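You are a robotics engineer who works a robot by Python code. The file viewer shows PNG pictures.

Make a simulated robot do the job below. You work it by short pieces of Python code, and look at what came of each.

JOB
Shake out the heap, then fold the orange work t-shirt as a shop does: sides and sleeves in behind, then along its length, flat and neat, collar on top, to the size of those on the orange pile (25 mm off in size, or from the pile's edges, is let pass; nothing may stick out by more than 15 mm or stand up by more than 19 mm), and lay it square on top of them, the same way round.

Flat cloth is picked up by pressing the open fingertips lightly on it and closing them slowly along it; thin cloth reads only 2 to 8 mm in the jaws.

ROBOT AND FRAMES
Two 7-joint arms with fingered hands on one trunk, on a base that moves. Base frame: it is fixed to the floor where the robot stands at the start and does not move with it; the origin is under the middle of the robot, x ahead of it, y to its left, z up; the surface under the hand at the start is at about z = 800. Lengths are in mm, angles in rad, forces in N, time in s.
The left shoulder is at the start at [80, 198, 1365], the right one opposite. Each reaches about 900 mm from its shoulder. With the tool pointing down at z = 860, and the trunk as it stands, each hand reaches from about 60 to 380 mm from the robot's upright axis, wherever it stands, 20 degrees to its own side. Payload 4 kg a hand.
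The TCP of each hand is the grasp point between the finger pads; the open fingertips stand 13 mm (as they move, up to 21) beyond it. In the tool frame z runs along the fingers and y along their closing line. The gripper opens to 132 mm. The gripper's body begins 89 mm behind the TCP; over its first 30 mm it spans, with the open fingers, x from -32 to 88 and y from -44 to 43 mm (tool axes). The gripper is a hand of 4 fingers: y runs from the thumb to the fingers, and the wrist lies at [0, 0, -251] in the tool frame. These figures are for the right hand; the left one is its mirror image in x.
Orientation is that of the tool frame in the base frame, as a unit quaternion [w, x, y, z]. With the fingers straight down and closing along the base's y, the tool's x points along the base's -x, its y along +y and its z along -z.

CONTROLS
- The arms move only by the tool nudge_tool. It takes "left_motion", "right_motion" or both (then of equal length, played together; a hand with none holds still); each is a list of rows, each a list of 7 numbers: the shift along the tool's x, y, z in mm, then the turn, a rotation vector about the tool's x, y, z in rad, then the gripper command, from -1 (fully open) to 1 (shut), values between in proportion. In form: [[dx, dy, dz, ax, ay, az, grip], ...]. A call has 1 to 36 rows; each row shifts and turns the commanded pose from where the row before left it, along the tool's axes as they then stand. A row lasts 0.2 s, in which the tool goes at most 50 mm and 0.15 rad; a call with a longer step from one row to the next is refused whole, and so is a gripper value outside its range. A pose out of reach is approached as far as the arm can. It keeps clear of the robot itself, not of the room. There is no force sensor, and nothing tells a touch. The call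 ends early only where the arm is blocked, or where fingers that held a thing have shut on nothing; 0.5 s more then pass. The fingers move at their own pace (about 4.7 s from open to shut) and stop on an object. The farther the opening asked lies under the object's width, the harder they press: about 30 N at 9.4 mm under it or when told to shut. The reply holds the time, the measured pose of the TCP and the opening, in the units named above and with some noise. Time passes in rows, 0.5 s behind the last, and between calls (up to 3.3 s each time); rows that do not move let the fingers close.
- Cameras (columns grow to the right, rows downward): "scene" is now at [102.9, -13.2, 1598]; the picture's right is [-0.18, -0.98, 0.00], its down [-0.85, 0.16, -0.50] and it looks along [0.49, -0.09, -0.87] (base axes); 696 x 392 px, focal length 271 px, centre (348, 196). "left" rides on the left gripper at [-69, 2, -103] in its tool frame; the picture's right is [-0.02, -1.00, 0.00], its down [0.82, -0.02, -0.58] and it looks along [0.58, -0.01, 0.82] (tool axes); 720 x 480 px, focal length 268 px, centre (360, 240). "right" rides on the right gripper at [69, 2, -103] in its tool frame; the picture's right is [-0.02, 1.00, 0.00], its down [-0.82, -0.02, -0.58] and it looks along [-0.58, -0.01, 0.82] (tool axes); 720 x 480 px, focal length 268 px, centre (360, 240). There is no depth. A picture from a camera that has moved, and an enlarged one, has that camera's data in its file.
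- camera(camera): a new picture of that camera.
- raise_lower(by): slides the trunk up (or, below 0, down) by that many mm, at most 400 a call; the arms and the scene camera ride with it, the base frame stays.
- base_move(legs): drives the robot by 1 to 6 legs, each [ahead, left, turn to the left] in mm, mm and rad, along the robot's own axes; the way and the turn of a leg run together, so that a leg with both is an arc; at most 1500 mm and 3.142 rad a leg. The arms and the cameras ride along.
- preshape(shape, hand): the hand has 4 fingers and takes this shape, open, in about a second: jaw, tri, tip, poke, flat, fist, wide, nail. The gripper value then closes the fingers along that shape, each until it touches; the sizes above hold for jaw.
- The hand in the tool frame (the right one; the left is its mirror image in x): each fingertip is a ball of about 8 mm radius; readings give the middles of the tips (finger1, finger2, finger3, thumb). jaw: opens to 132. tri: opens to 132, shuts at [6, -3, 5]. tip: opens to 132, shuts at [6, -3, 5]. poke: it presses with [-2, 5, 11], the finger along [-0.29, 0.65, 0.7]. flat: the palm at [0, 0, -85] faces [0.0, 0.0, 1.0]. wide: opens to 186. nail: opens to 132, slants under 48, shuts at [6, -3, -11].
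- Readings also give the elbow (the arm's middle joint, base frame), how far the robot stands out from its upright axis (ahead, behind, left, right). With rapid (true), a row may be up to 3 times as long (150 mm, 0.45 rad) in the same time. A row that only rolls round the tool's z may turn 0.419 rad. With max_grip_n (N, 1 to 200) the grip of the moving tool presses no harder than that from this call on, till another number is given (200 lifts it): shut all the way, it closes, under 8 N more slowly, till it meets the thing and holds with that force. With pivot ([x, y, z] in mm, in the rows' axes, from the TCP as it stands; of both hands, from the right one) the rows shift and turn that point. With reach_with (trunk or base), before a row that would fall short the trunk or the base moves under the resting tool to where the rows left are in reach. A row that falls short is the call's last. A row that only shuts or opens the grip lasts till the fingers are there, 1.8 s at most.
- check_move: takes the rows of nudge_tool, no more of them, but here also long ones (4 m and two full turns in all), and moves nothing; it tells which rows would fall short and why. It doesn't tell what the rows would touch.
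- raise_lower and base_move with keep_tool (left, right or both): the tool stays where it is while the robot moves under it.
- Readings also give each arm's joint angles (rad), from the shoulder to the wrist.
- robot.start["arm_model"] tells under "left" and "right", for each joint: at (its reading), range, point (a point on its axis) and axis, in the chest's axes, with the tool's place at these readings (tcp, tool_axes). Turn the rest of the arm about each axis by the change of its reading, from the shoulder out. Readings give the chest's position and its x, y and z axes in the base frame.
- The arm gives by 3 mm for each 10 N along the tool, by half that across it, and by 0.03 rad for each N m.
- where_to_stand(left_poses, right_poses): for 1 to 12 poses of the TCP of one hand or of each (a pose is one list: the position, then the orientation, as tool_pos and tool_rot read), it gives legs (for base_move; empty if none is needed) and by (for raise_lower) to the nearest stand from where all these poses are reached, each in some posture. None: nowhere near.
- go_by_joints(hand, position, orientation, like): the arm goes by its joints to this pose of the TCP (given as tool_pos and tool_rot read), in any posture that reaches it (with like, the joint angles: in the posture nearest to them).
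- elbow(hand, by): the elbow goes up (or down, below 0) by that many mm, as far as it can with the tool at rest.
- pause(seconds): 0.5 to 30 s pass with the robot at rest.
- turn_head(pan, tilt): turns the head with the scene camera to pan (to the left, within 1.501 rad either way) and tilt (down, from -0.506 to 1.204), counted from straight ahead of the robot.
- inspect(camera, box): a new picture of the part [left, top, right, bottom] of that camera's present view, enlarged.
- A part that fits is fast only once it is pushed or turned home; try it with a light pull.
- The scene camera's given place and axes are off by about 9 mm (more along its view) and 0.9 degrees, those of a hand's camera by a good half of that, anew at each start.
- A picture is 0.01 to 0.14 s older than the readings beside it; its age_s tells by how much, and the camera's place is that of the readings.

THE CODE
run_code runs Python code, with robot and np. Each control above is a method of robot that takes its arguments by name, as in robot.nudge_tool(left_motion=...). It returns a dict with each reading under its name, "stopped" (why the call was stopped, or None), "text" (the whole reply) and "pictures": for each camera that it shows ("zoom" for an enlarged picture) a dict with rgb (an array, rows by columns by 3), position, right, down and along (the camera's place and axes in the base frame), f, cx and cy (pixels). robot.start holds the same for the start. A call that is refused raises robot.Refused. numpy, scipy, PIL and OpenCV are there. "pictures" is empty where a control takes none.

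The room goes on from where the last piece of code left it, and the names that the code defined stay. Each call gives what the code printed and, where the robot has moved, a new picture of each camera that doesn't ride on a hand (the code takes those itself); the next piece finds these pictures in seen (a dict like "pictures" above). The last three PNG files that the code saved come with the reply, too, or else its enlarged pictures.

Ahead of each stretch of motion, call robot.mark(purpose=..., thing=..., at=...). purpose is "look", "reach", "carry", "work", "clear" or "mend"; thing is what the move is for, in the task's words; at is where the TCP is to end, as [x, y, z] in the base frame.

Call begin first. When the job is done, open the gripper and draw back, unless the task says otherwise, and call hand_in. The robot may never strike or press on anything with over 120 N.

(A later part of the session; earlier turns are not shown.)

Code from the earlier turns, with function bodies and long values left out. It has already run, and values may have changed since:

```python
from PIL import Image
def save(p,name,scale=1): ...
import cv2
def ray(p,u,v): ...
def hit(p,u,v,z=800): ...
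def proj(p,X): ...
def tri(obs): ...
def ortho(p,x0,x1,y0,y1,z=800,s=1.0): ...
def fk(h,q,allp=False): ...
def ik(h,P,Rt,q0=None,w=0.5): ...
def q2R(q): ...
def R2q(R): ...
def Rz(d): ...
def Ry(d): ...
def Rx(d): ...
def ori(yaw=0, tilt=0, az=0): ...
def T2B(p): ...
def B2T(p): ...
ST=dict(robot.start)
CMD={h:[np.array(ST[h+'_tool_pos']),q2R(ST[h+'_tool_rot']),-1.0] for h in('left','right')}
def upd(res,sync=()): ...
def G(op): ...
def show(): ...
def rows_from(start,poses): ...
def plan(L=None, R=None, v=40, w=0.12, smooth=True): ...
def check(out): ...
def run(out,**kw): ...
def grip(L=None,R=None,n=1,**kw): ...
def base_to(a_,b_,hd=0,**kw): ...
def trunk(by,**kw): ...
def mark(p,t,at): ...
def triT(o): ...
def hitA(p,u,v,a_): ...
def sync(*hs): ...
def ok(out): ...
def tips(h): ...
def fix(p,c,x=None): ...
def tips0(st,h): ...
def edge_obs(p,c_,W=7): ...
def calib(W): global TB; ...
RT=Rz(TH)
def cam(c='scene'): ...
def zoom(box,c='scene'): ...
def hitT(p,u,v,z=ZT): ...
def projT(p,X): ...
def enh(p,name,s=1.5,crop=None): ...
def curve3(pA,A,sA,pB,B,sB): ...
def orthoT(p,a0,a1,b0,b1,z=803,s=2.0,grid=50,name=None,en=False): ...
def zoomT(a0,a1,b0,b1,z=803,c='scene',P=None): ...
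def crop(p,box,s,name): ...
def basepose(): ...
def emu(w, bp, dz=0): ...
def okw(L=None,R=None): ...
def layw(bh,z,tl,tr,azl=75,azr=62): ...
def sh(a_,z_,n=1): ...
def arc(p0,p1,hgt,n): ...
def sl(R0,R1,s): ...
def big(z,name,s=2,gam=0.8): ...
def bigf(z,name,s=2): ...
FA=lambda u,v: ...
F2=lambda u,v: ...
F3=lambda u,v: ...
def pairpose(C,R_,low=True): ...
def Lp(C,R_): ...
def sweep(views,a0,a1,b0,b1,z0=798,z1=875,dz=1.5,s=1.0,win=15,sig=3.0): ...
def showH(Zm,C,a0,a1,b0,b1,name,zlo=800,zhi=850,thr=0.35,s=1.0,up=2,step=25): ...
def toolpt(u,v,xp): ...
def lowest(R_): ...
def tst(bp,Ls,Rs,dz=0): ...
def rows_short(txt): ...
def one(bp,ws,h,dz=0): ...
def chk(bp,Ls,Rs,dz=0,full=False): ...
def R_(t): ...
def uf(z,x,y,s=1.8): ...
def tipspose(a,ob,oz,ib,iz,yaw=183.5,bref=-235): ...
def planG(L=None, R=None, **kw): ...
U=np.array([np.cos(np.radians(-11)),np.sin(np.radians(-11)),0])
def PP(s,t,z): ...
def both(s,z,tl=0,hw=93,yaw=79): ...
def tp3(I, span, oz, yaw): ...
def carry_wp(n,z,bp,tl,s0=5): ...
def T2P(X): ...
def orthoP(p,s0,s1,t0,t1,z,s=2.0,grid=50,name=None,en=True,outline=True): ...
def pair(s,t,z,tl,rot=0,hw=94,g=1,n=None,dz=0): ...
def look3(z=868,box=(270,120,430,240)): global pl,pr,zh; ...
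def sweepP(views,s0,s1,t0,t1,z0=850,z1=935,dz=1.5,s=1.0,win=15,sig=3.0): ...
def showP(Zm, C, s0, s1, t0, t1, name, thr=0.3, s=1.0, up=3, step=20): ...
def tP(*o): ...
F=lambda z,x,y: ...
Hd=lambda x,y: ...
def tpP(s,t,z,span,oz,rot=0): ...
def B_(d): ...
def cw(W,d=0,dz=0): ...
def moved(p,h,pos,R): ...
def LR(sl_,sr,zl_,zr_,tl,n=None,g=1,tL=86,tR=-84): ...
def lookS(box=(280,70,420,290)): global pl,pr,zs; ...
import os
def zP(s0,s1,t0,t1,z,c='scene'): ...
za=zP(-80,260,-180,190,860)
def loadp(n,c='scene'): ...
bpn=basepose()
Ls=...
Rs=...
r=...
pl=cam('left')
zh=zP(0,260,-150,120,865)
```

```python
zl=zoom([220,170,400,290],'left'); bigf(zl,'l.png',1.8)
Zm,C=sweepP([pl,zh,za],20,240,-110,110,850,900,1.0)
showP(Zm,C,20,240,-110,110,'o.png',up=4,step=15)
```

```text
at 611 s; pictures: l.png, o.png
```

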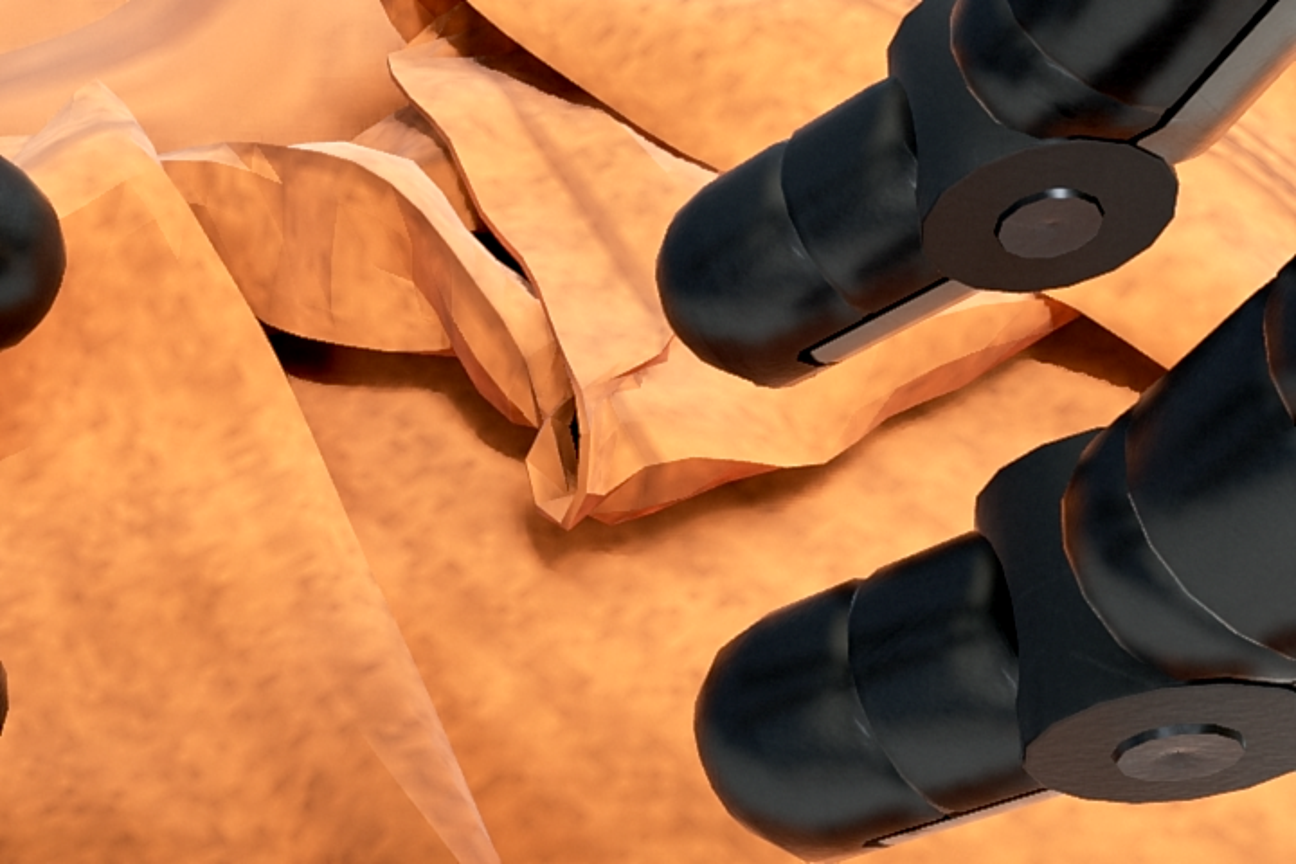

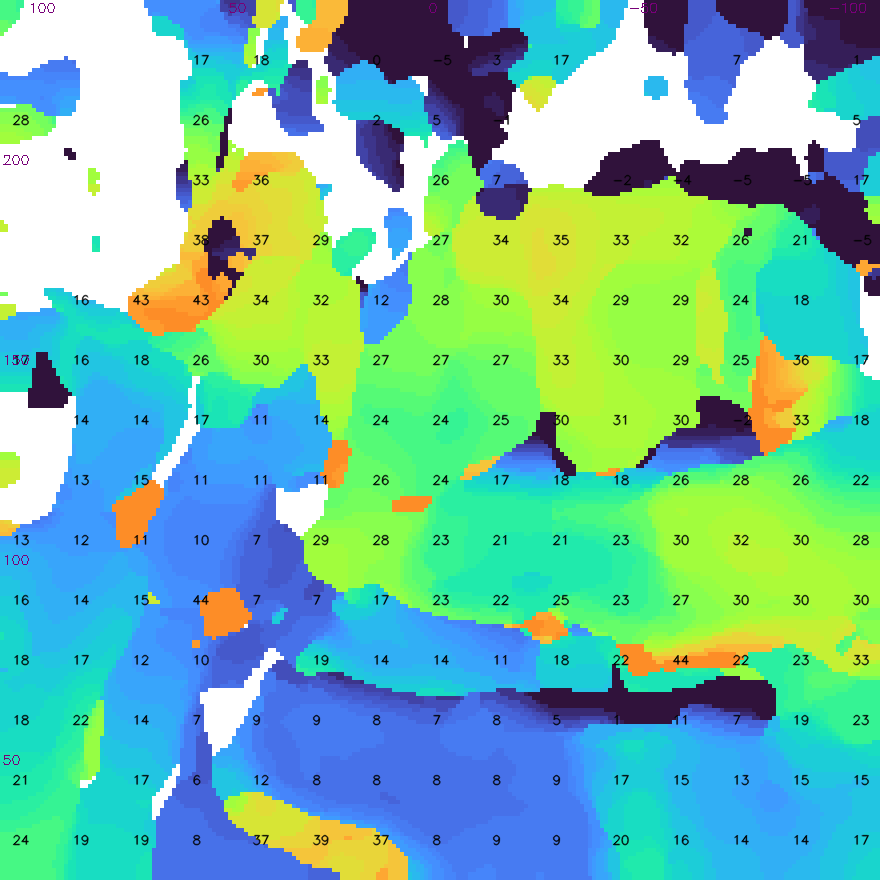

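```python
w=tpP(139,16,881,70,875,rot=5); print(T2P(w[0]),w[2])
up=(w[0]+[-6,6,35],w[1],w[2])
o=plan(L=[up+(7,),w+(3,)]); print(ok(o))
mark('mend','orange work t-shirt: pinch the tucked hem corner',w[0])
run(o); show()
pl=cam('left'); bigf(pl,'l.png',1.8)
```

```text
[103.83  12.92 882.98] 0.1621212121212121
(True, '')
t 613.8 stopped None base T [ 186.35 -457.6 ] hdg -11.0 chest z 1332.0
left T [ 715.93 -561.93  883.6 ] cmd [ 715.89 -562.63  882.98] z [ 0.08 -0.01 -1.  ] y [-0.99  0.1  -0.08] open 55.3 q [-0.429, 0.166, 0.693, 0.997, 2.304, 2.232, -0.293] elb [ 446.37 -383.78 1084.  ]
right T [ 249.78 -571.52  837.4 ] cmd [ 250.06 -571.42  837.4 ] z [ 0.08 -0.02 -1.  ] y [-0.98  0.19 -0.08] open 0.0 q [-1.756, -0.89, 0.241, 2.393, 2.281, 2.203, 0.967] elb [ 227.72 -871.79 1071.  ]
at 614 s; pictures: scene, l.png
```

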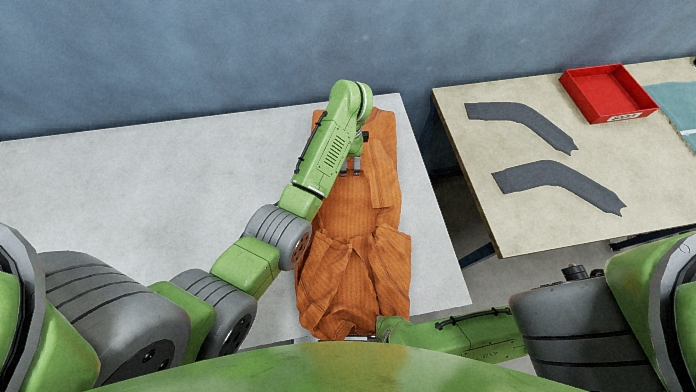

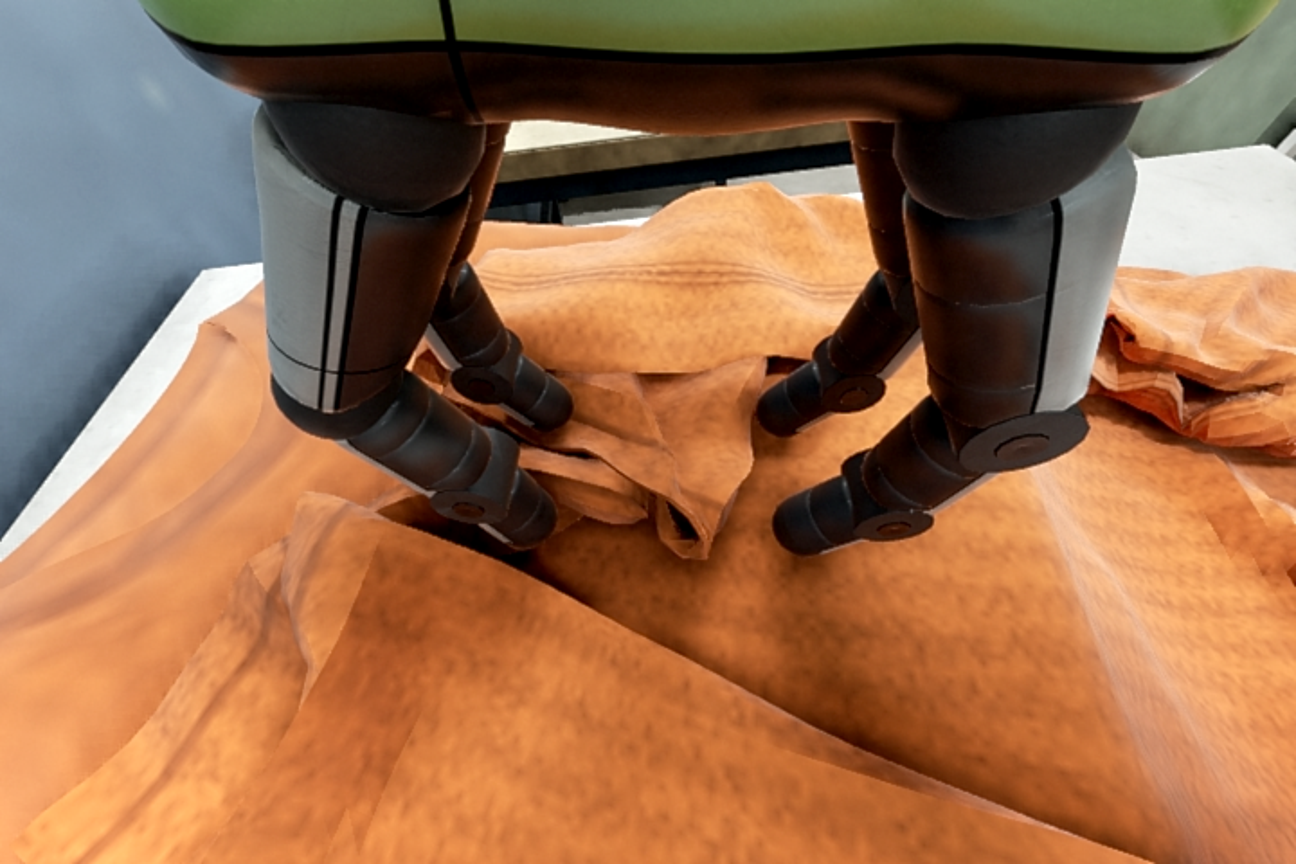

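```python
p0=B2T(CMD['left'][0]); R0=RT.T@CMD['left'][1]
o=plan(L=[(p0+[0,0,-2],None,1,2),(None,None,1,8),(p0+12*U+[0,0,38],None,1,3)],smooth=False)
run(o); show()
pl=cam('left'); bigf(pl,'l.png',1.8)
```

```text
t 617.0 stopped None base T [ 186.35 -457.6 ] hdg -11.0 chest z 1332.0
left T [ 727.4  -563.52  921.1 ] cmd [ 727.67 -564.92  920.98] z [ 0.08 -0.01 -1.  ] y [-0.99  0.1  -0.08] open 0.0 q [-0.419, 0.202, 0.764, 0.951, 2.231, 2.344, -0.38] elb [ 459.45 -390.84 1102.  ]
right T [ 249.78 -571.52  837.4 ] cmd [ 250.06 -571.42  837.4 ] z [ 0.08 -0.02 -1.  ] y [-0.98  0.19 -0.08] open 0.0 q [-1.758, -0.89, 0.241, 2.393, 2.279, 2.203, 0.967] elb [ 228.05 -872.74 1071.  ]
at 617 s; pictures: scene, l.png
```

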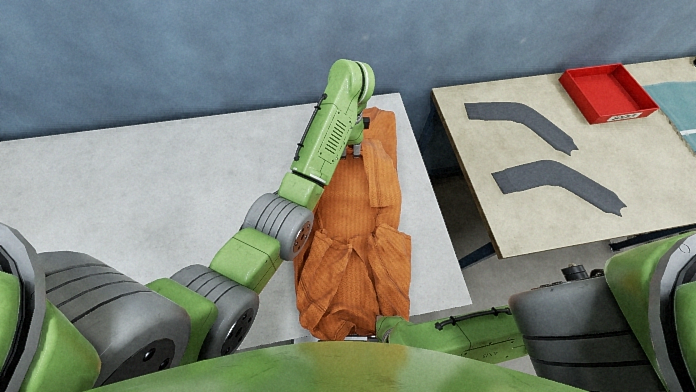

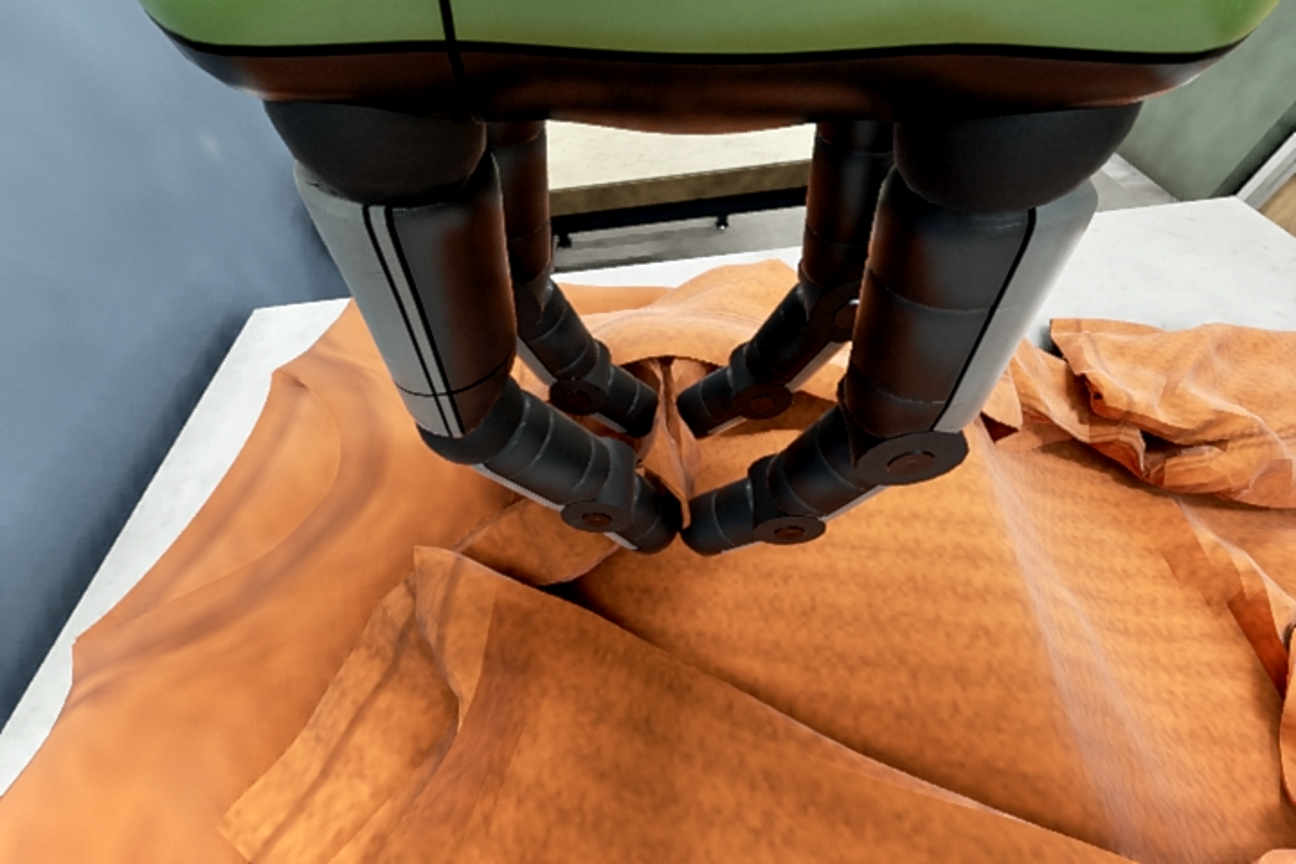

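```python
o=plan(L=[(PP(185,5,932),ori(84,15,-11),1,4),(PP(240,-35,925),ori(82,24,-11),1,4),(PP(262,-72,905),ori(79,30,-11),1,4)],
       R=[(PP(-350,-84,836),None,1,4),(PP(-343,-84,834),None,1,4),(PP(-335,-84,830),None,1,4)])
print(ok(o))
mark('mend','orange work t-shirt: draw the hem corner out',PP(262,-72,905))
run(o); show()
pl=cam('left'); bigf(pl,'l.png',1.8)
zs=zP(-400,350,-200,200,830); big(zs,'z.png',2.0)
```

```text
(True, '')
t 620.2 stopped None base T [ 186.35 -457.6 ] hdg -11.0 chest z 1332.0
left T [ 854.5  -675.53  905.4 ] cmd [ 854.95 -676.17  905.  ] z [ 0.49 -0.09 -0.87] y [-0.85  0.16 -0.5 ] open 0.0 q [-0.525, 0.66, 0.267, 0.754, 2.457, 1.456, 0.134] elb [ 497.08 -449.7  1127.  ]
right T [ 266.59 -574.73  829.5 ] cmd [ 266.63 -574.04  830.  ] z [ 0.08 -0.02 -1.  ] y [-0.98  0.19 -0.08] open 0.0 q [-1.595, -0.89, 0.23, 2.377, 2.318, 2.136, 0.848] elb [ 194.83 -871.69 1072.  ]
at 621 s; pictures: scene, l.png, z.png
```

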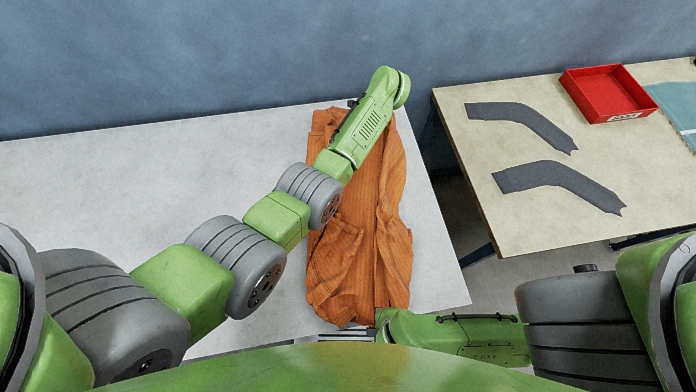

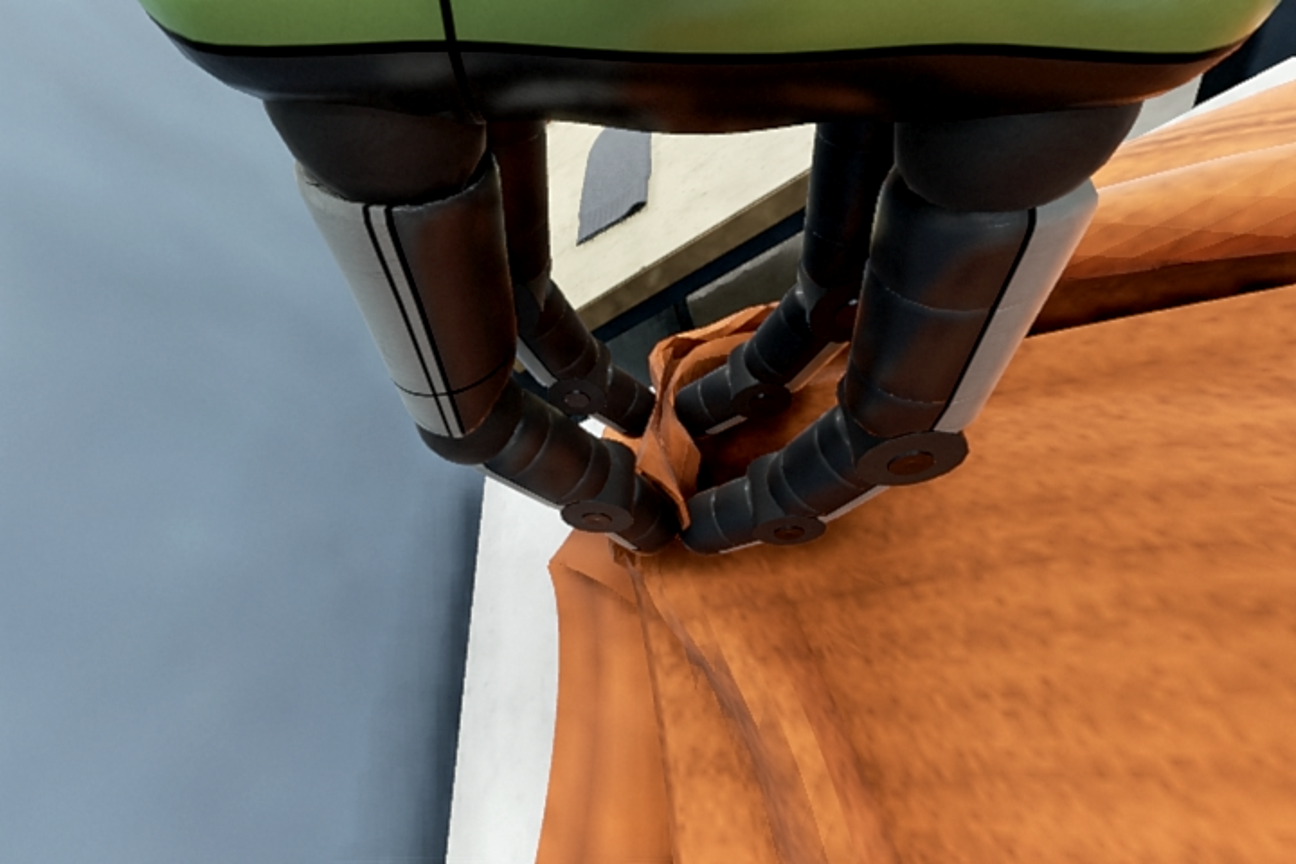

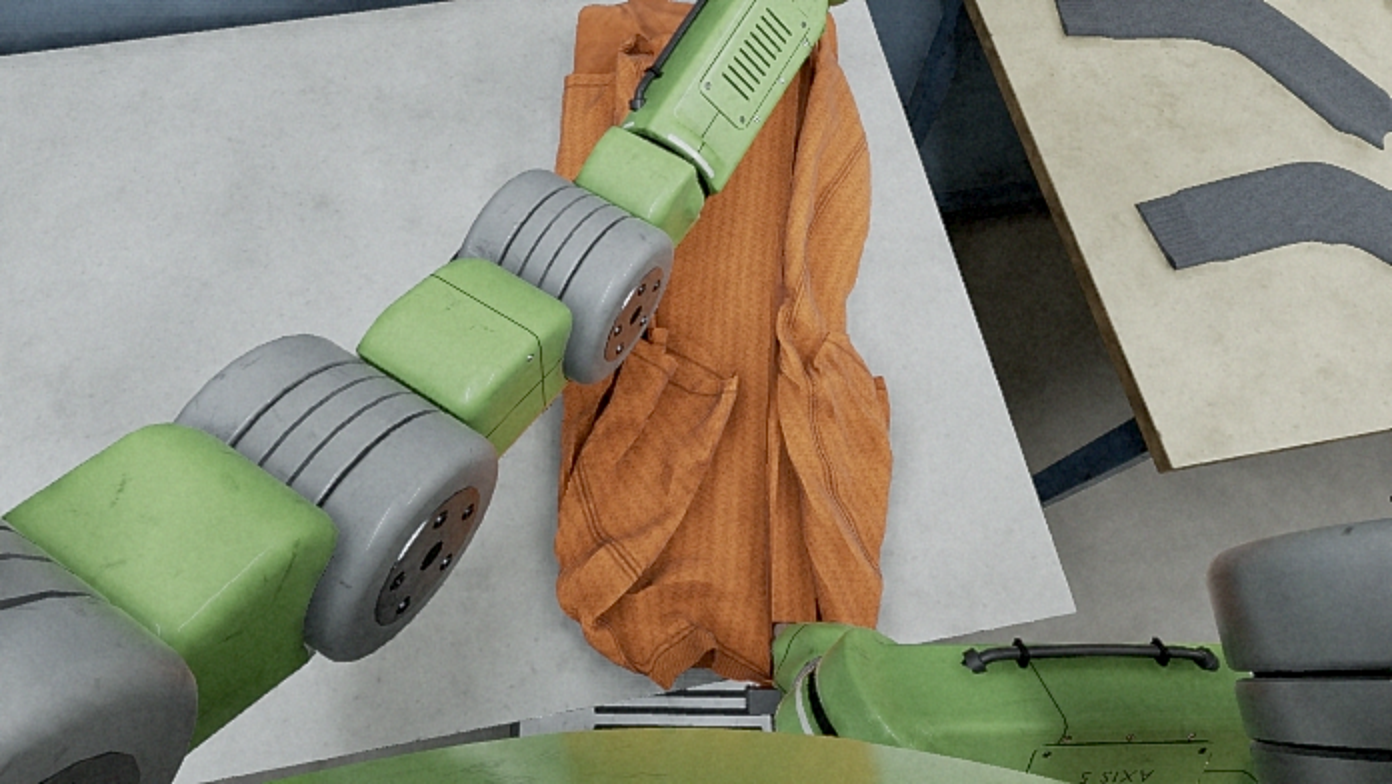

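```python
pr=cam('right'); bigf(pr,'r.png',1.8)
zh=zP(-60,360,-200,180,865); big(zh,'z.png',1.8)
a=orthoP(zs,-20,370,-220,220,875,1.4); b=orthoP(zs,-410,-20,-220,220,818,1.4); Image.fromarray(np.vstack([a,b])).save('o.png')
```

```text
at 621 s; pictures: r.png, z.png, o.png
```

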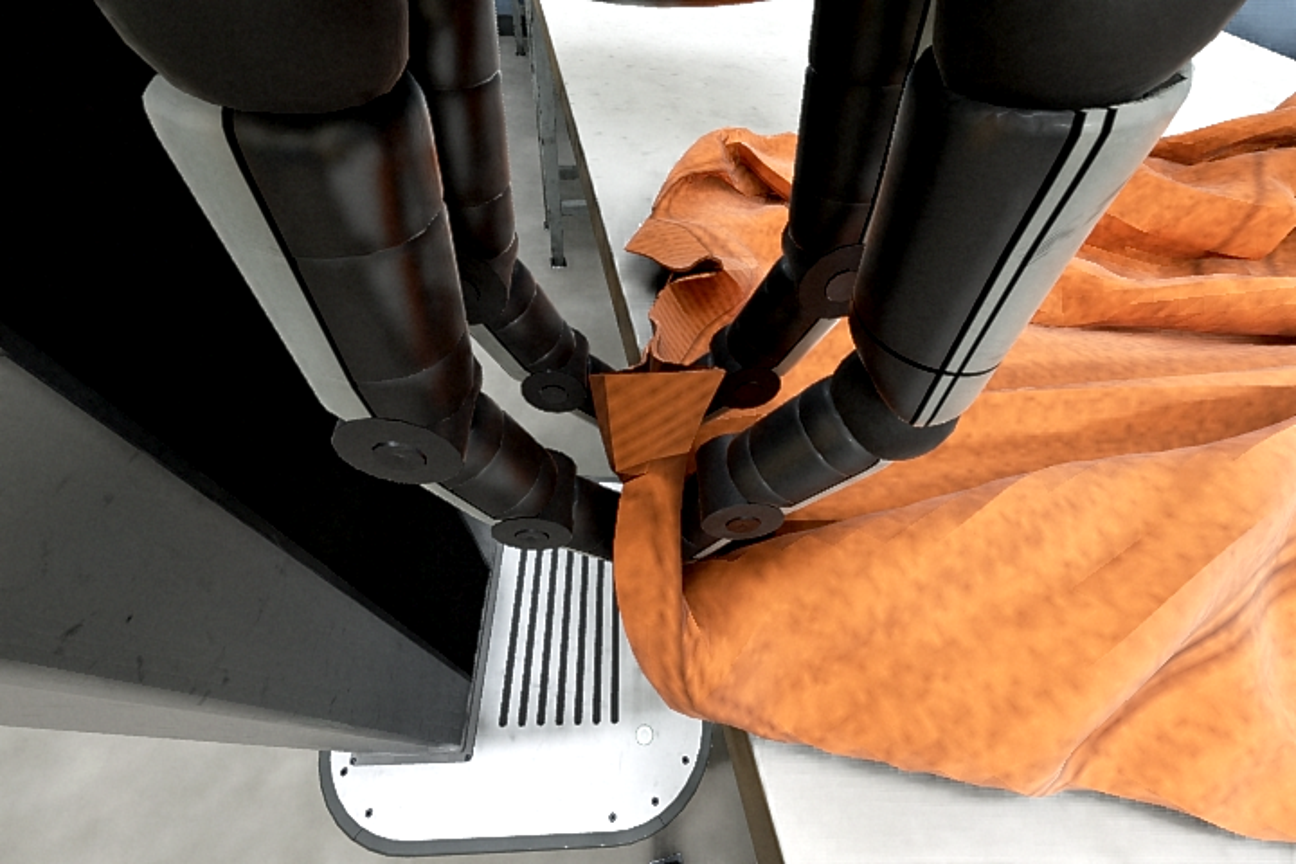

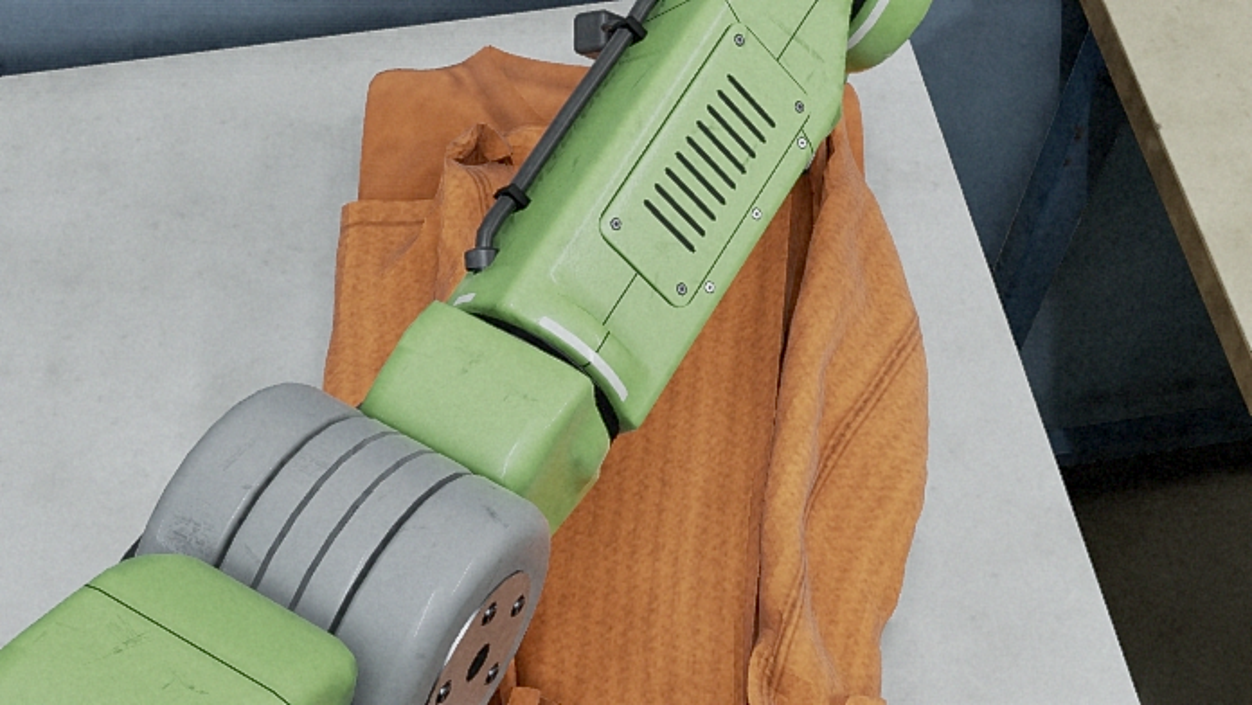

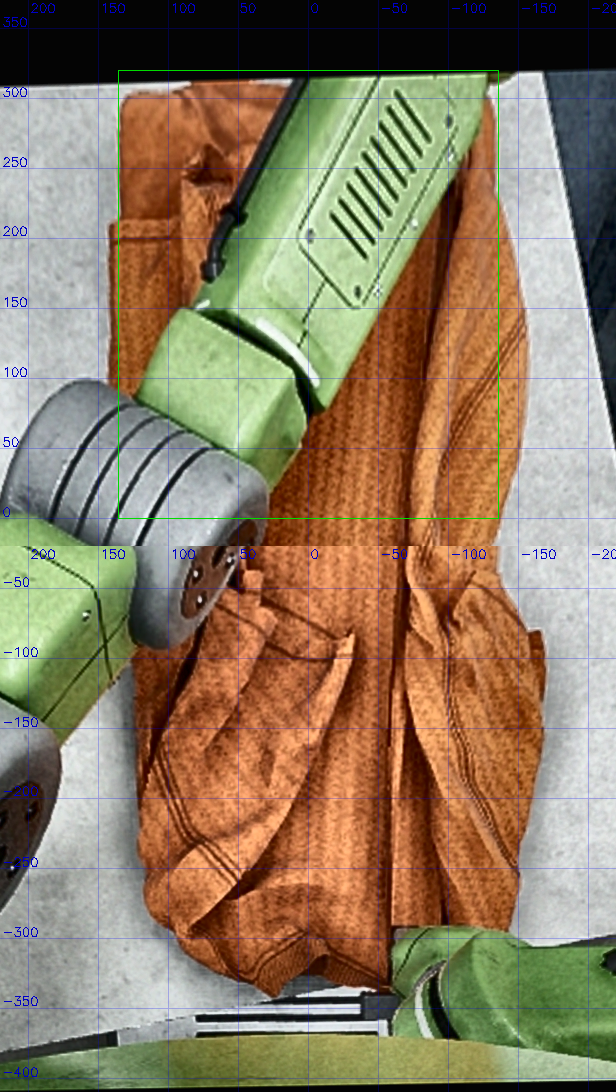

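```python
g=G(36)
o=plan(L=[(PP(268,-80,882),ori(79,30,-11),1,3),(None,None,g,6),(PP(272,-80,905),None,g,2),(PP(235,-40,975),ori(95,25,-11),g,4),(PP(190,0,1000),ori(110,20,-11),g,3)],
       R=[(PP(-332,-84,824),None,1,3),(None,None,1,6),(None,None,1,2),(None,None,1,4),(None,None,1,3)])
print(ok(o))
mark('mend','orange work t-shirt: lay the hem down and let go',PP(190,0,1000))
run(o); show()
pl=cam('left'); bigf(pl,'l.png',1.8)
zs=zP(-400,350,-200,200,830); big(zs,'z.png',2.0)
```

```text
(True, '')
t 625.6 stopped None base T [ 186.35 -457.6 ] hdg -11.0 chest z 1332.0
left T [ 797.96 -591.2  1000.4 ] cmd [ 798.01 -591.75 1000.  ] z [ 0.34 -0.06 -0.94] y [-0.89 -0.36 -0.29] open 35.3 q [-0.433, 0.353, 0.681, 1.051, 2.222, 2.196, 0.148] elb [ 480.62 -408.85 1120.  ]
right T [ 269.08 -574.28  824.3 ] cmd [ 269.57 -574.61  824.  ] z [ 0.08 -0.02 -1.  ] y [-0.98  0.19 -0.08] open 0.0 q [-1.569, -0.883, 0.22, 2.365, 2.334, 2.11, 0.84] elb [ 190.06 -870.18 1071.  ]
at 626 s; pictures: scene, l.png, z.png
```

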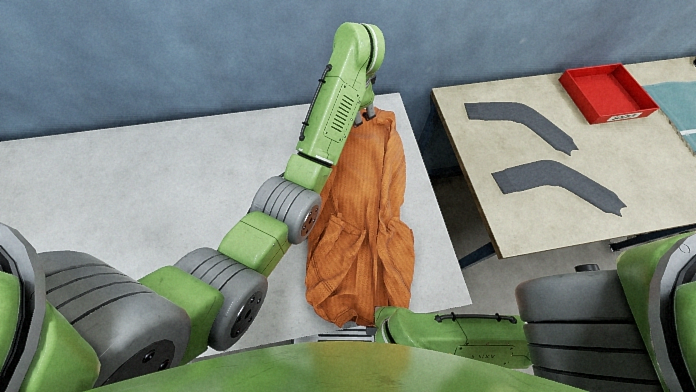

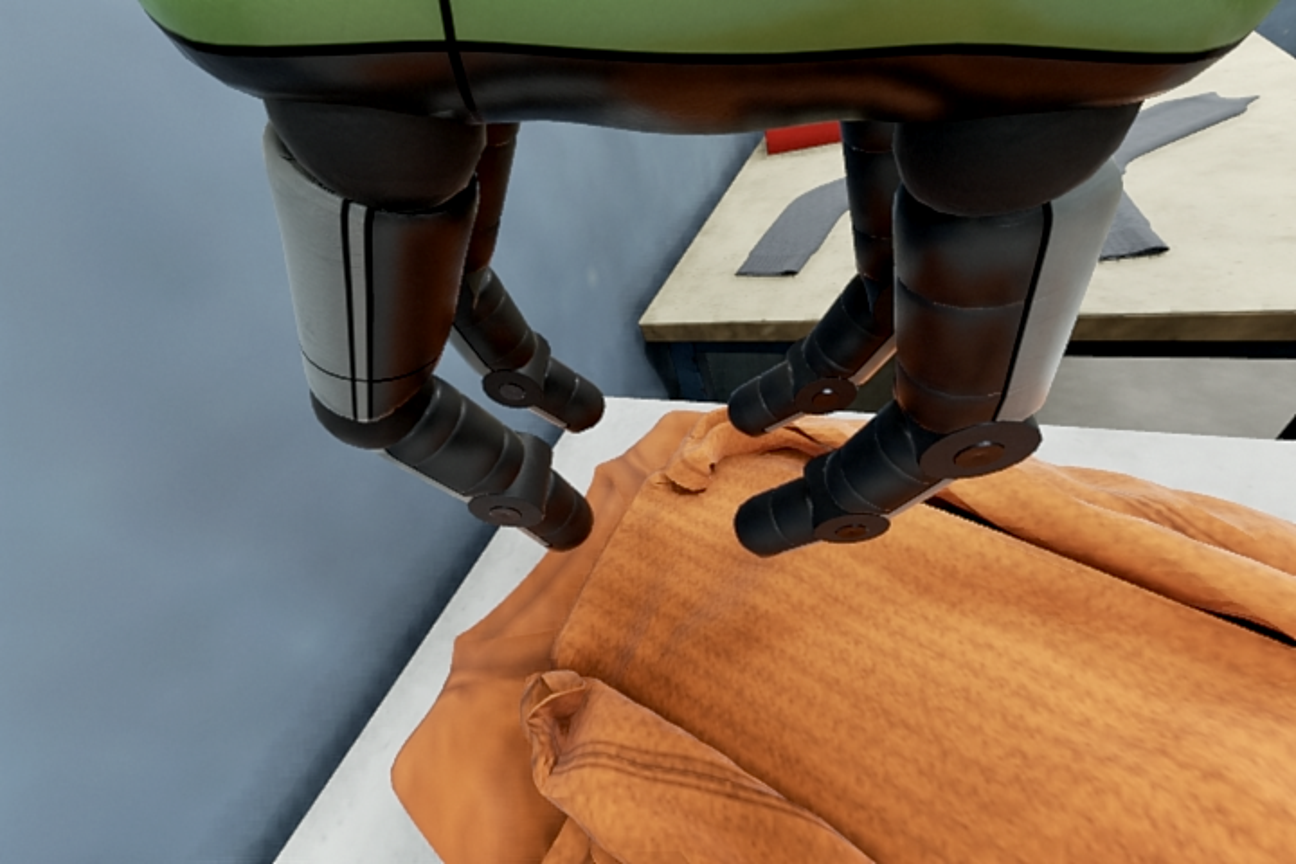

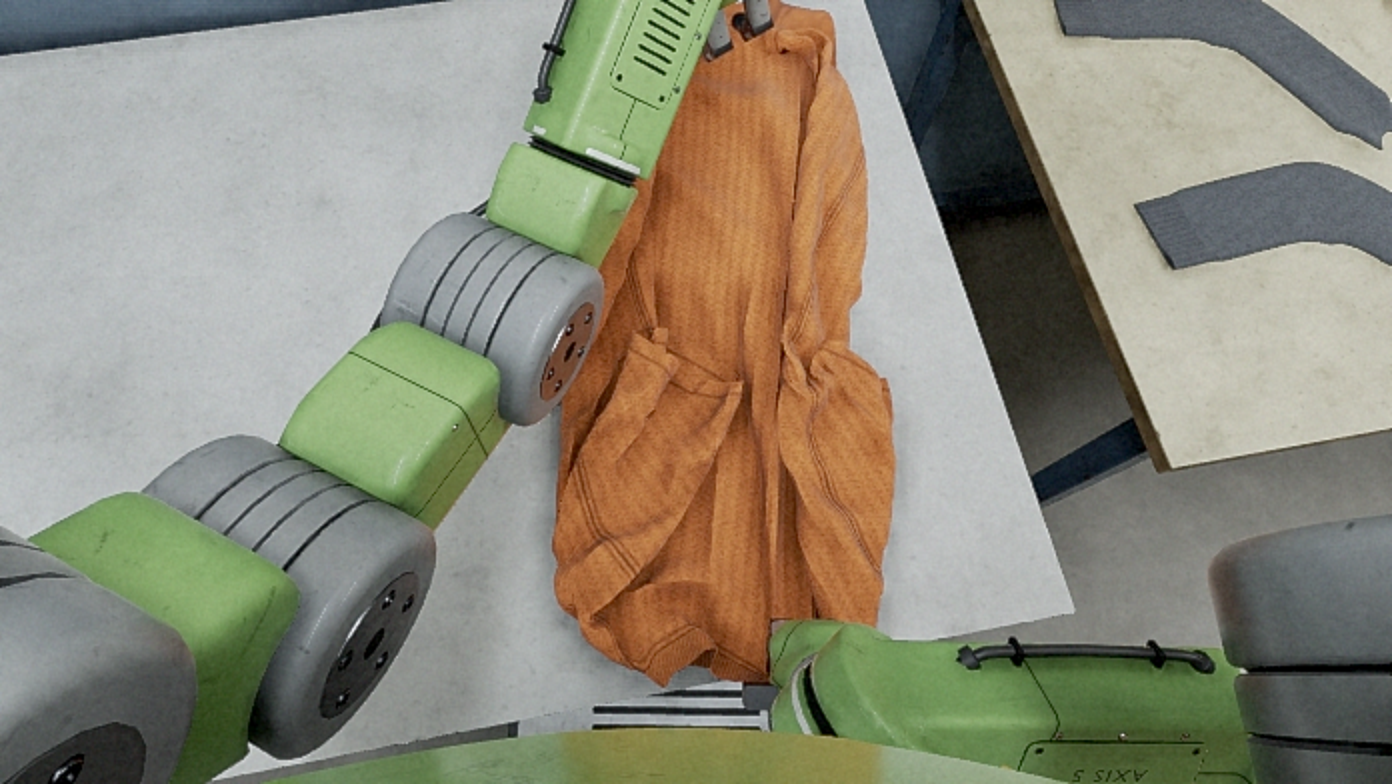

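```python
show()
zh=zP(-80,340,-200,60,865); big(zh,'z.png',1.9)
zl=zoom([120,190,420,390],'left'); bigf(zl,'l.png',1.8)
a=orthoP(zs,-20,370,-220,220,872,1.4); b=orthoP(zs,-410,-20,-220,220,815,1.4); Image.fromarray(np.vstack([a,b])).save('o.png')
```

```text
t 625.6 stopped None base T [ 186.35 -457.6 ] hdg -11.0 chest z 1332.0
left T [ 797.96 -591.2  1000.4 ] cmd [ 798.01 -591.75 1000.  ] z [ 0.34 -0.06 -0.94] y [-0.89 -0.36 -0.29] open 35.3 q [-0.433, 0.353, 0.681, 1.051, 2.222, 2.196, 0.148] elb [ 480.62 -408.85 1120.  ]
right T [ 269.08 -574.28  824.3 ] cmd [ 269.57 -574.61  824.  ] z [ 0.08 -0.02 -1.  ] y [-0.98  0.19 -0.08] open 0.0 q [-1.569, -0.883, 0.22, 2.365, 2.334, 2.11, 0.84] elb [ 190.06 -870.18 1071.  ]
at 626 s; pictures: z.png, l.png, o.png
```

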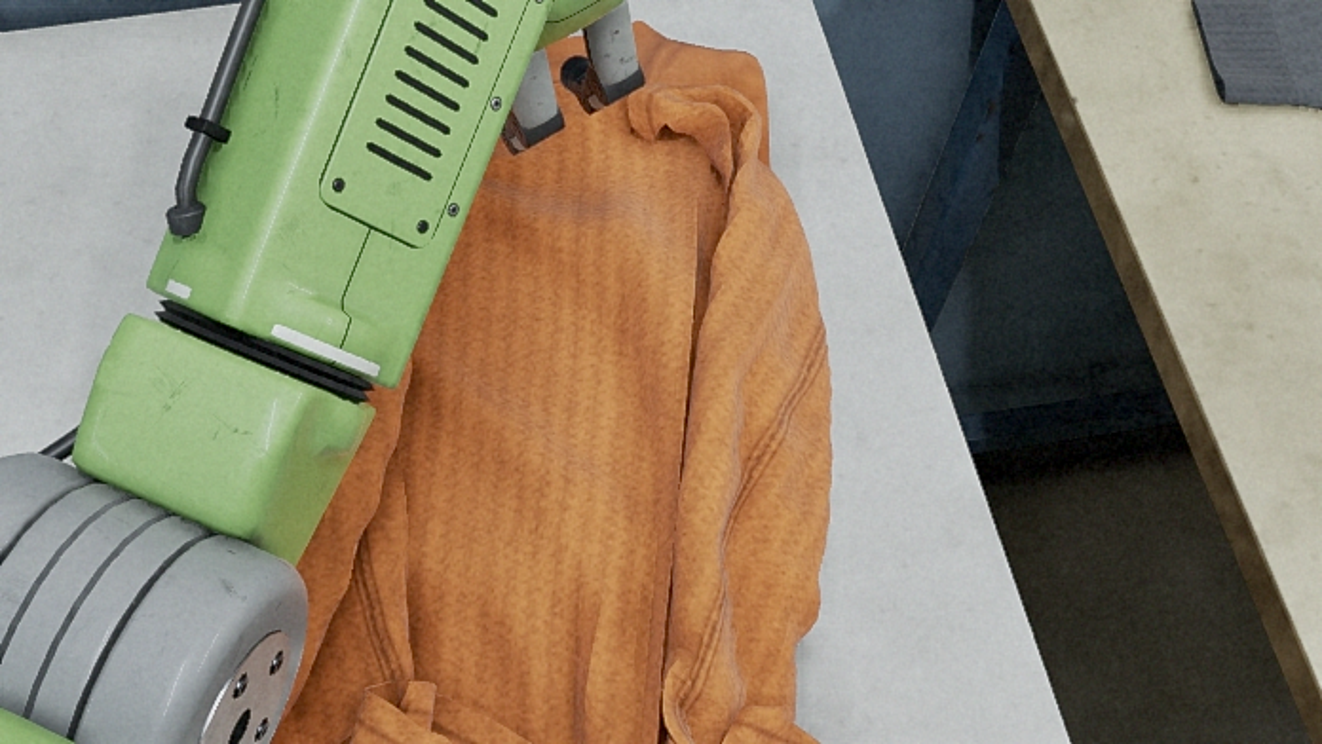

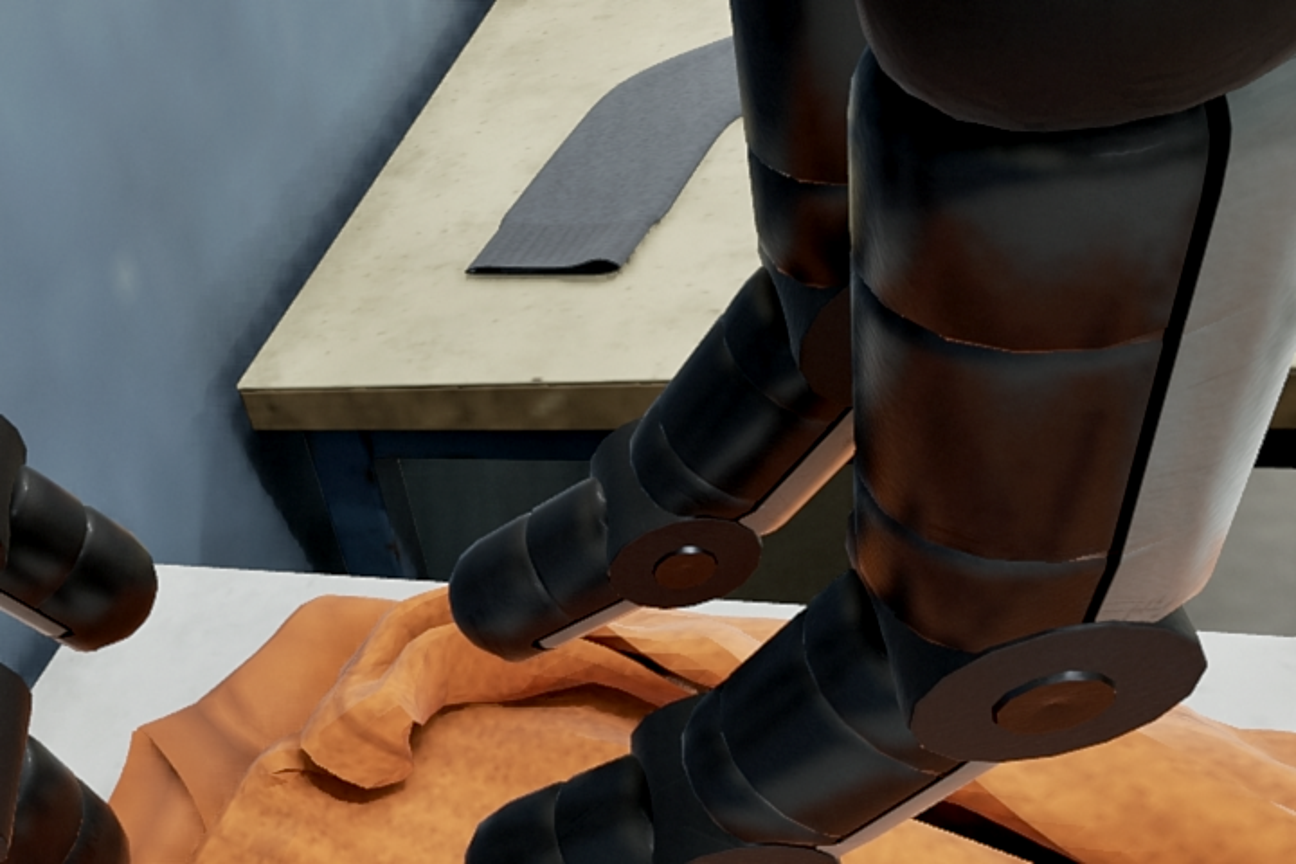

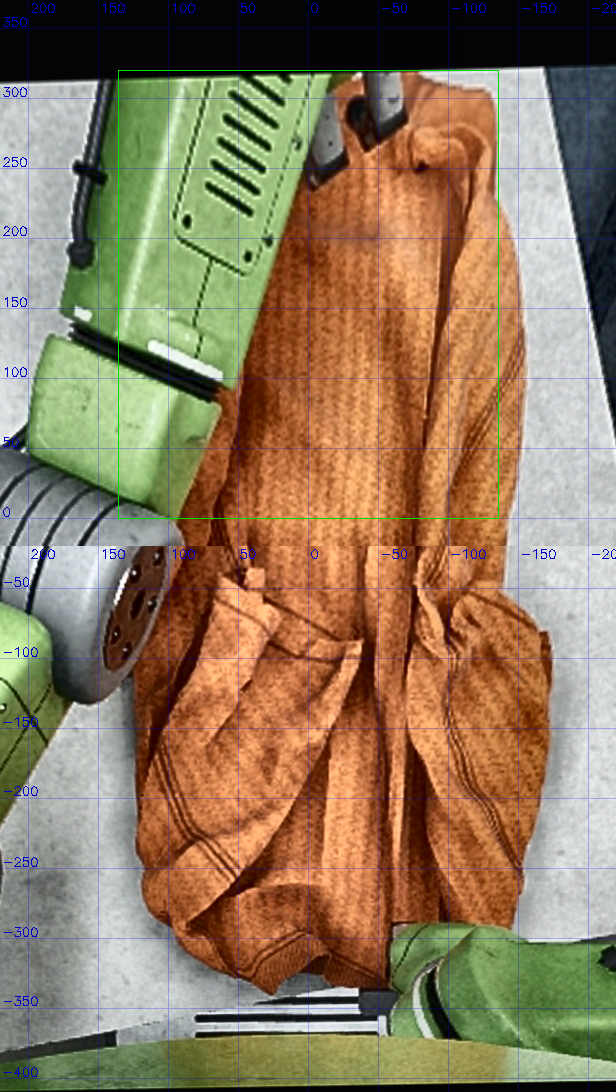

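```python
def sheet(names,out,w=480,cols=4,flip=True):
    T=[]
    for f in names:
        im=np.array(Image.open('pics/'+f).convert('RGB'))
        if flip and ('left' in f or 'right' in f or (im.shape[0]==480 and 'zoom' in f)): im=im[::-1,::-1]
        im=cv2.resize(im,(w,int(w*im.shape[0]/im.shape[1])),interpolation=cv2.INTER_AREA); im=np.pad(im,((0,int(w*2/3)-im.shape[0]),(0,0),(0,0))).copy()
        cv2.putText(im,f[:-4],(3,14),0,.5,(255,255,0),1); T.append(im)
    while len(T)%cols: T.append(np.zeros_like(T[0]))
    Image.fromarray(np.vstack([np.hstack(T[i:i+cols]) for i in range(0,len(T),cols)])).save(out)
fz=sorted([f for f in os.listdir('pics') if f.endswith('.png')],key=lambda f:int(f.split('_')[0]))
def rng(a,b,skip='scene'): return [f for f in fz if a<=int(f.split('_')[0])<=b and skip not in f]
A=rng(1440,1600); print(len(A))
sheet(A[:16],'a.png'); sheet(A[16:32],'b.png'); sheet(A[32:48],'c.png')
```

```text
46
at 626 s; pictures: a.png, b.png, c.png
```

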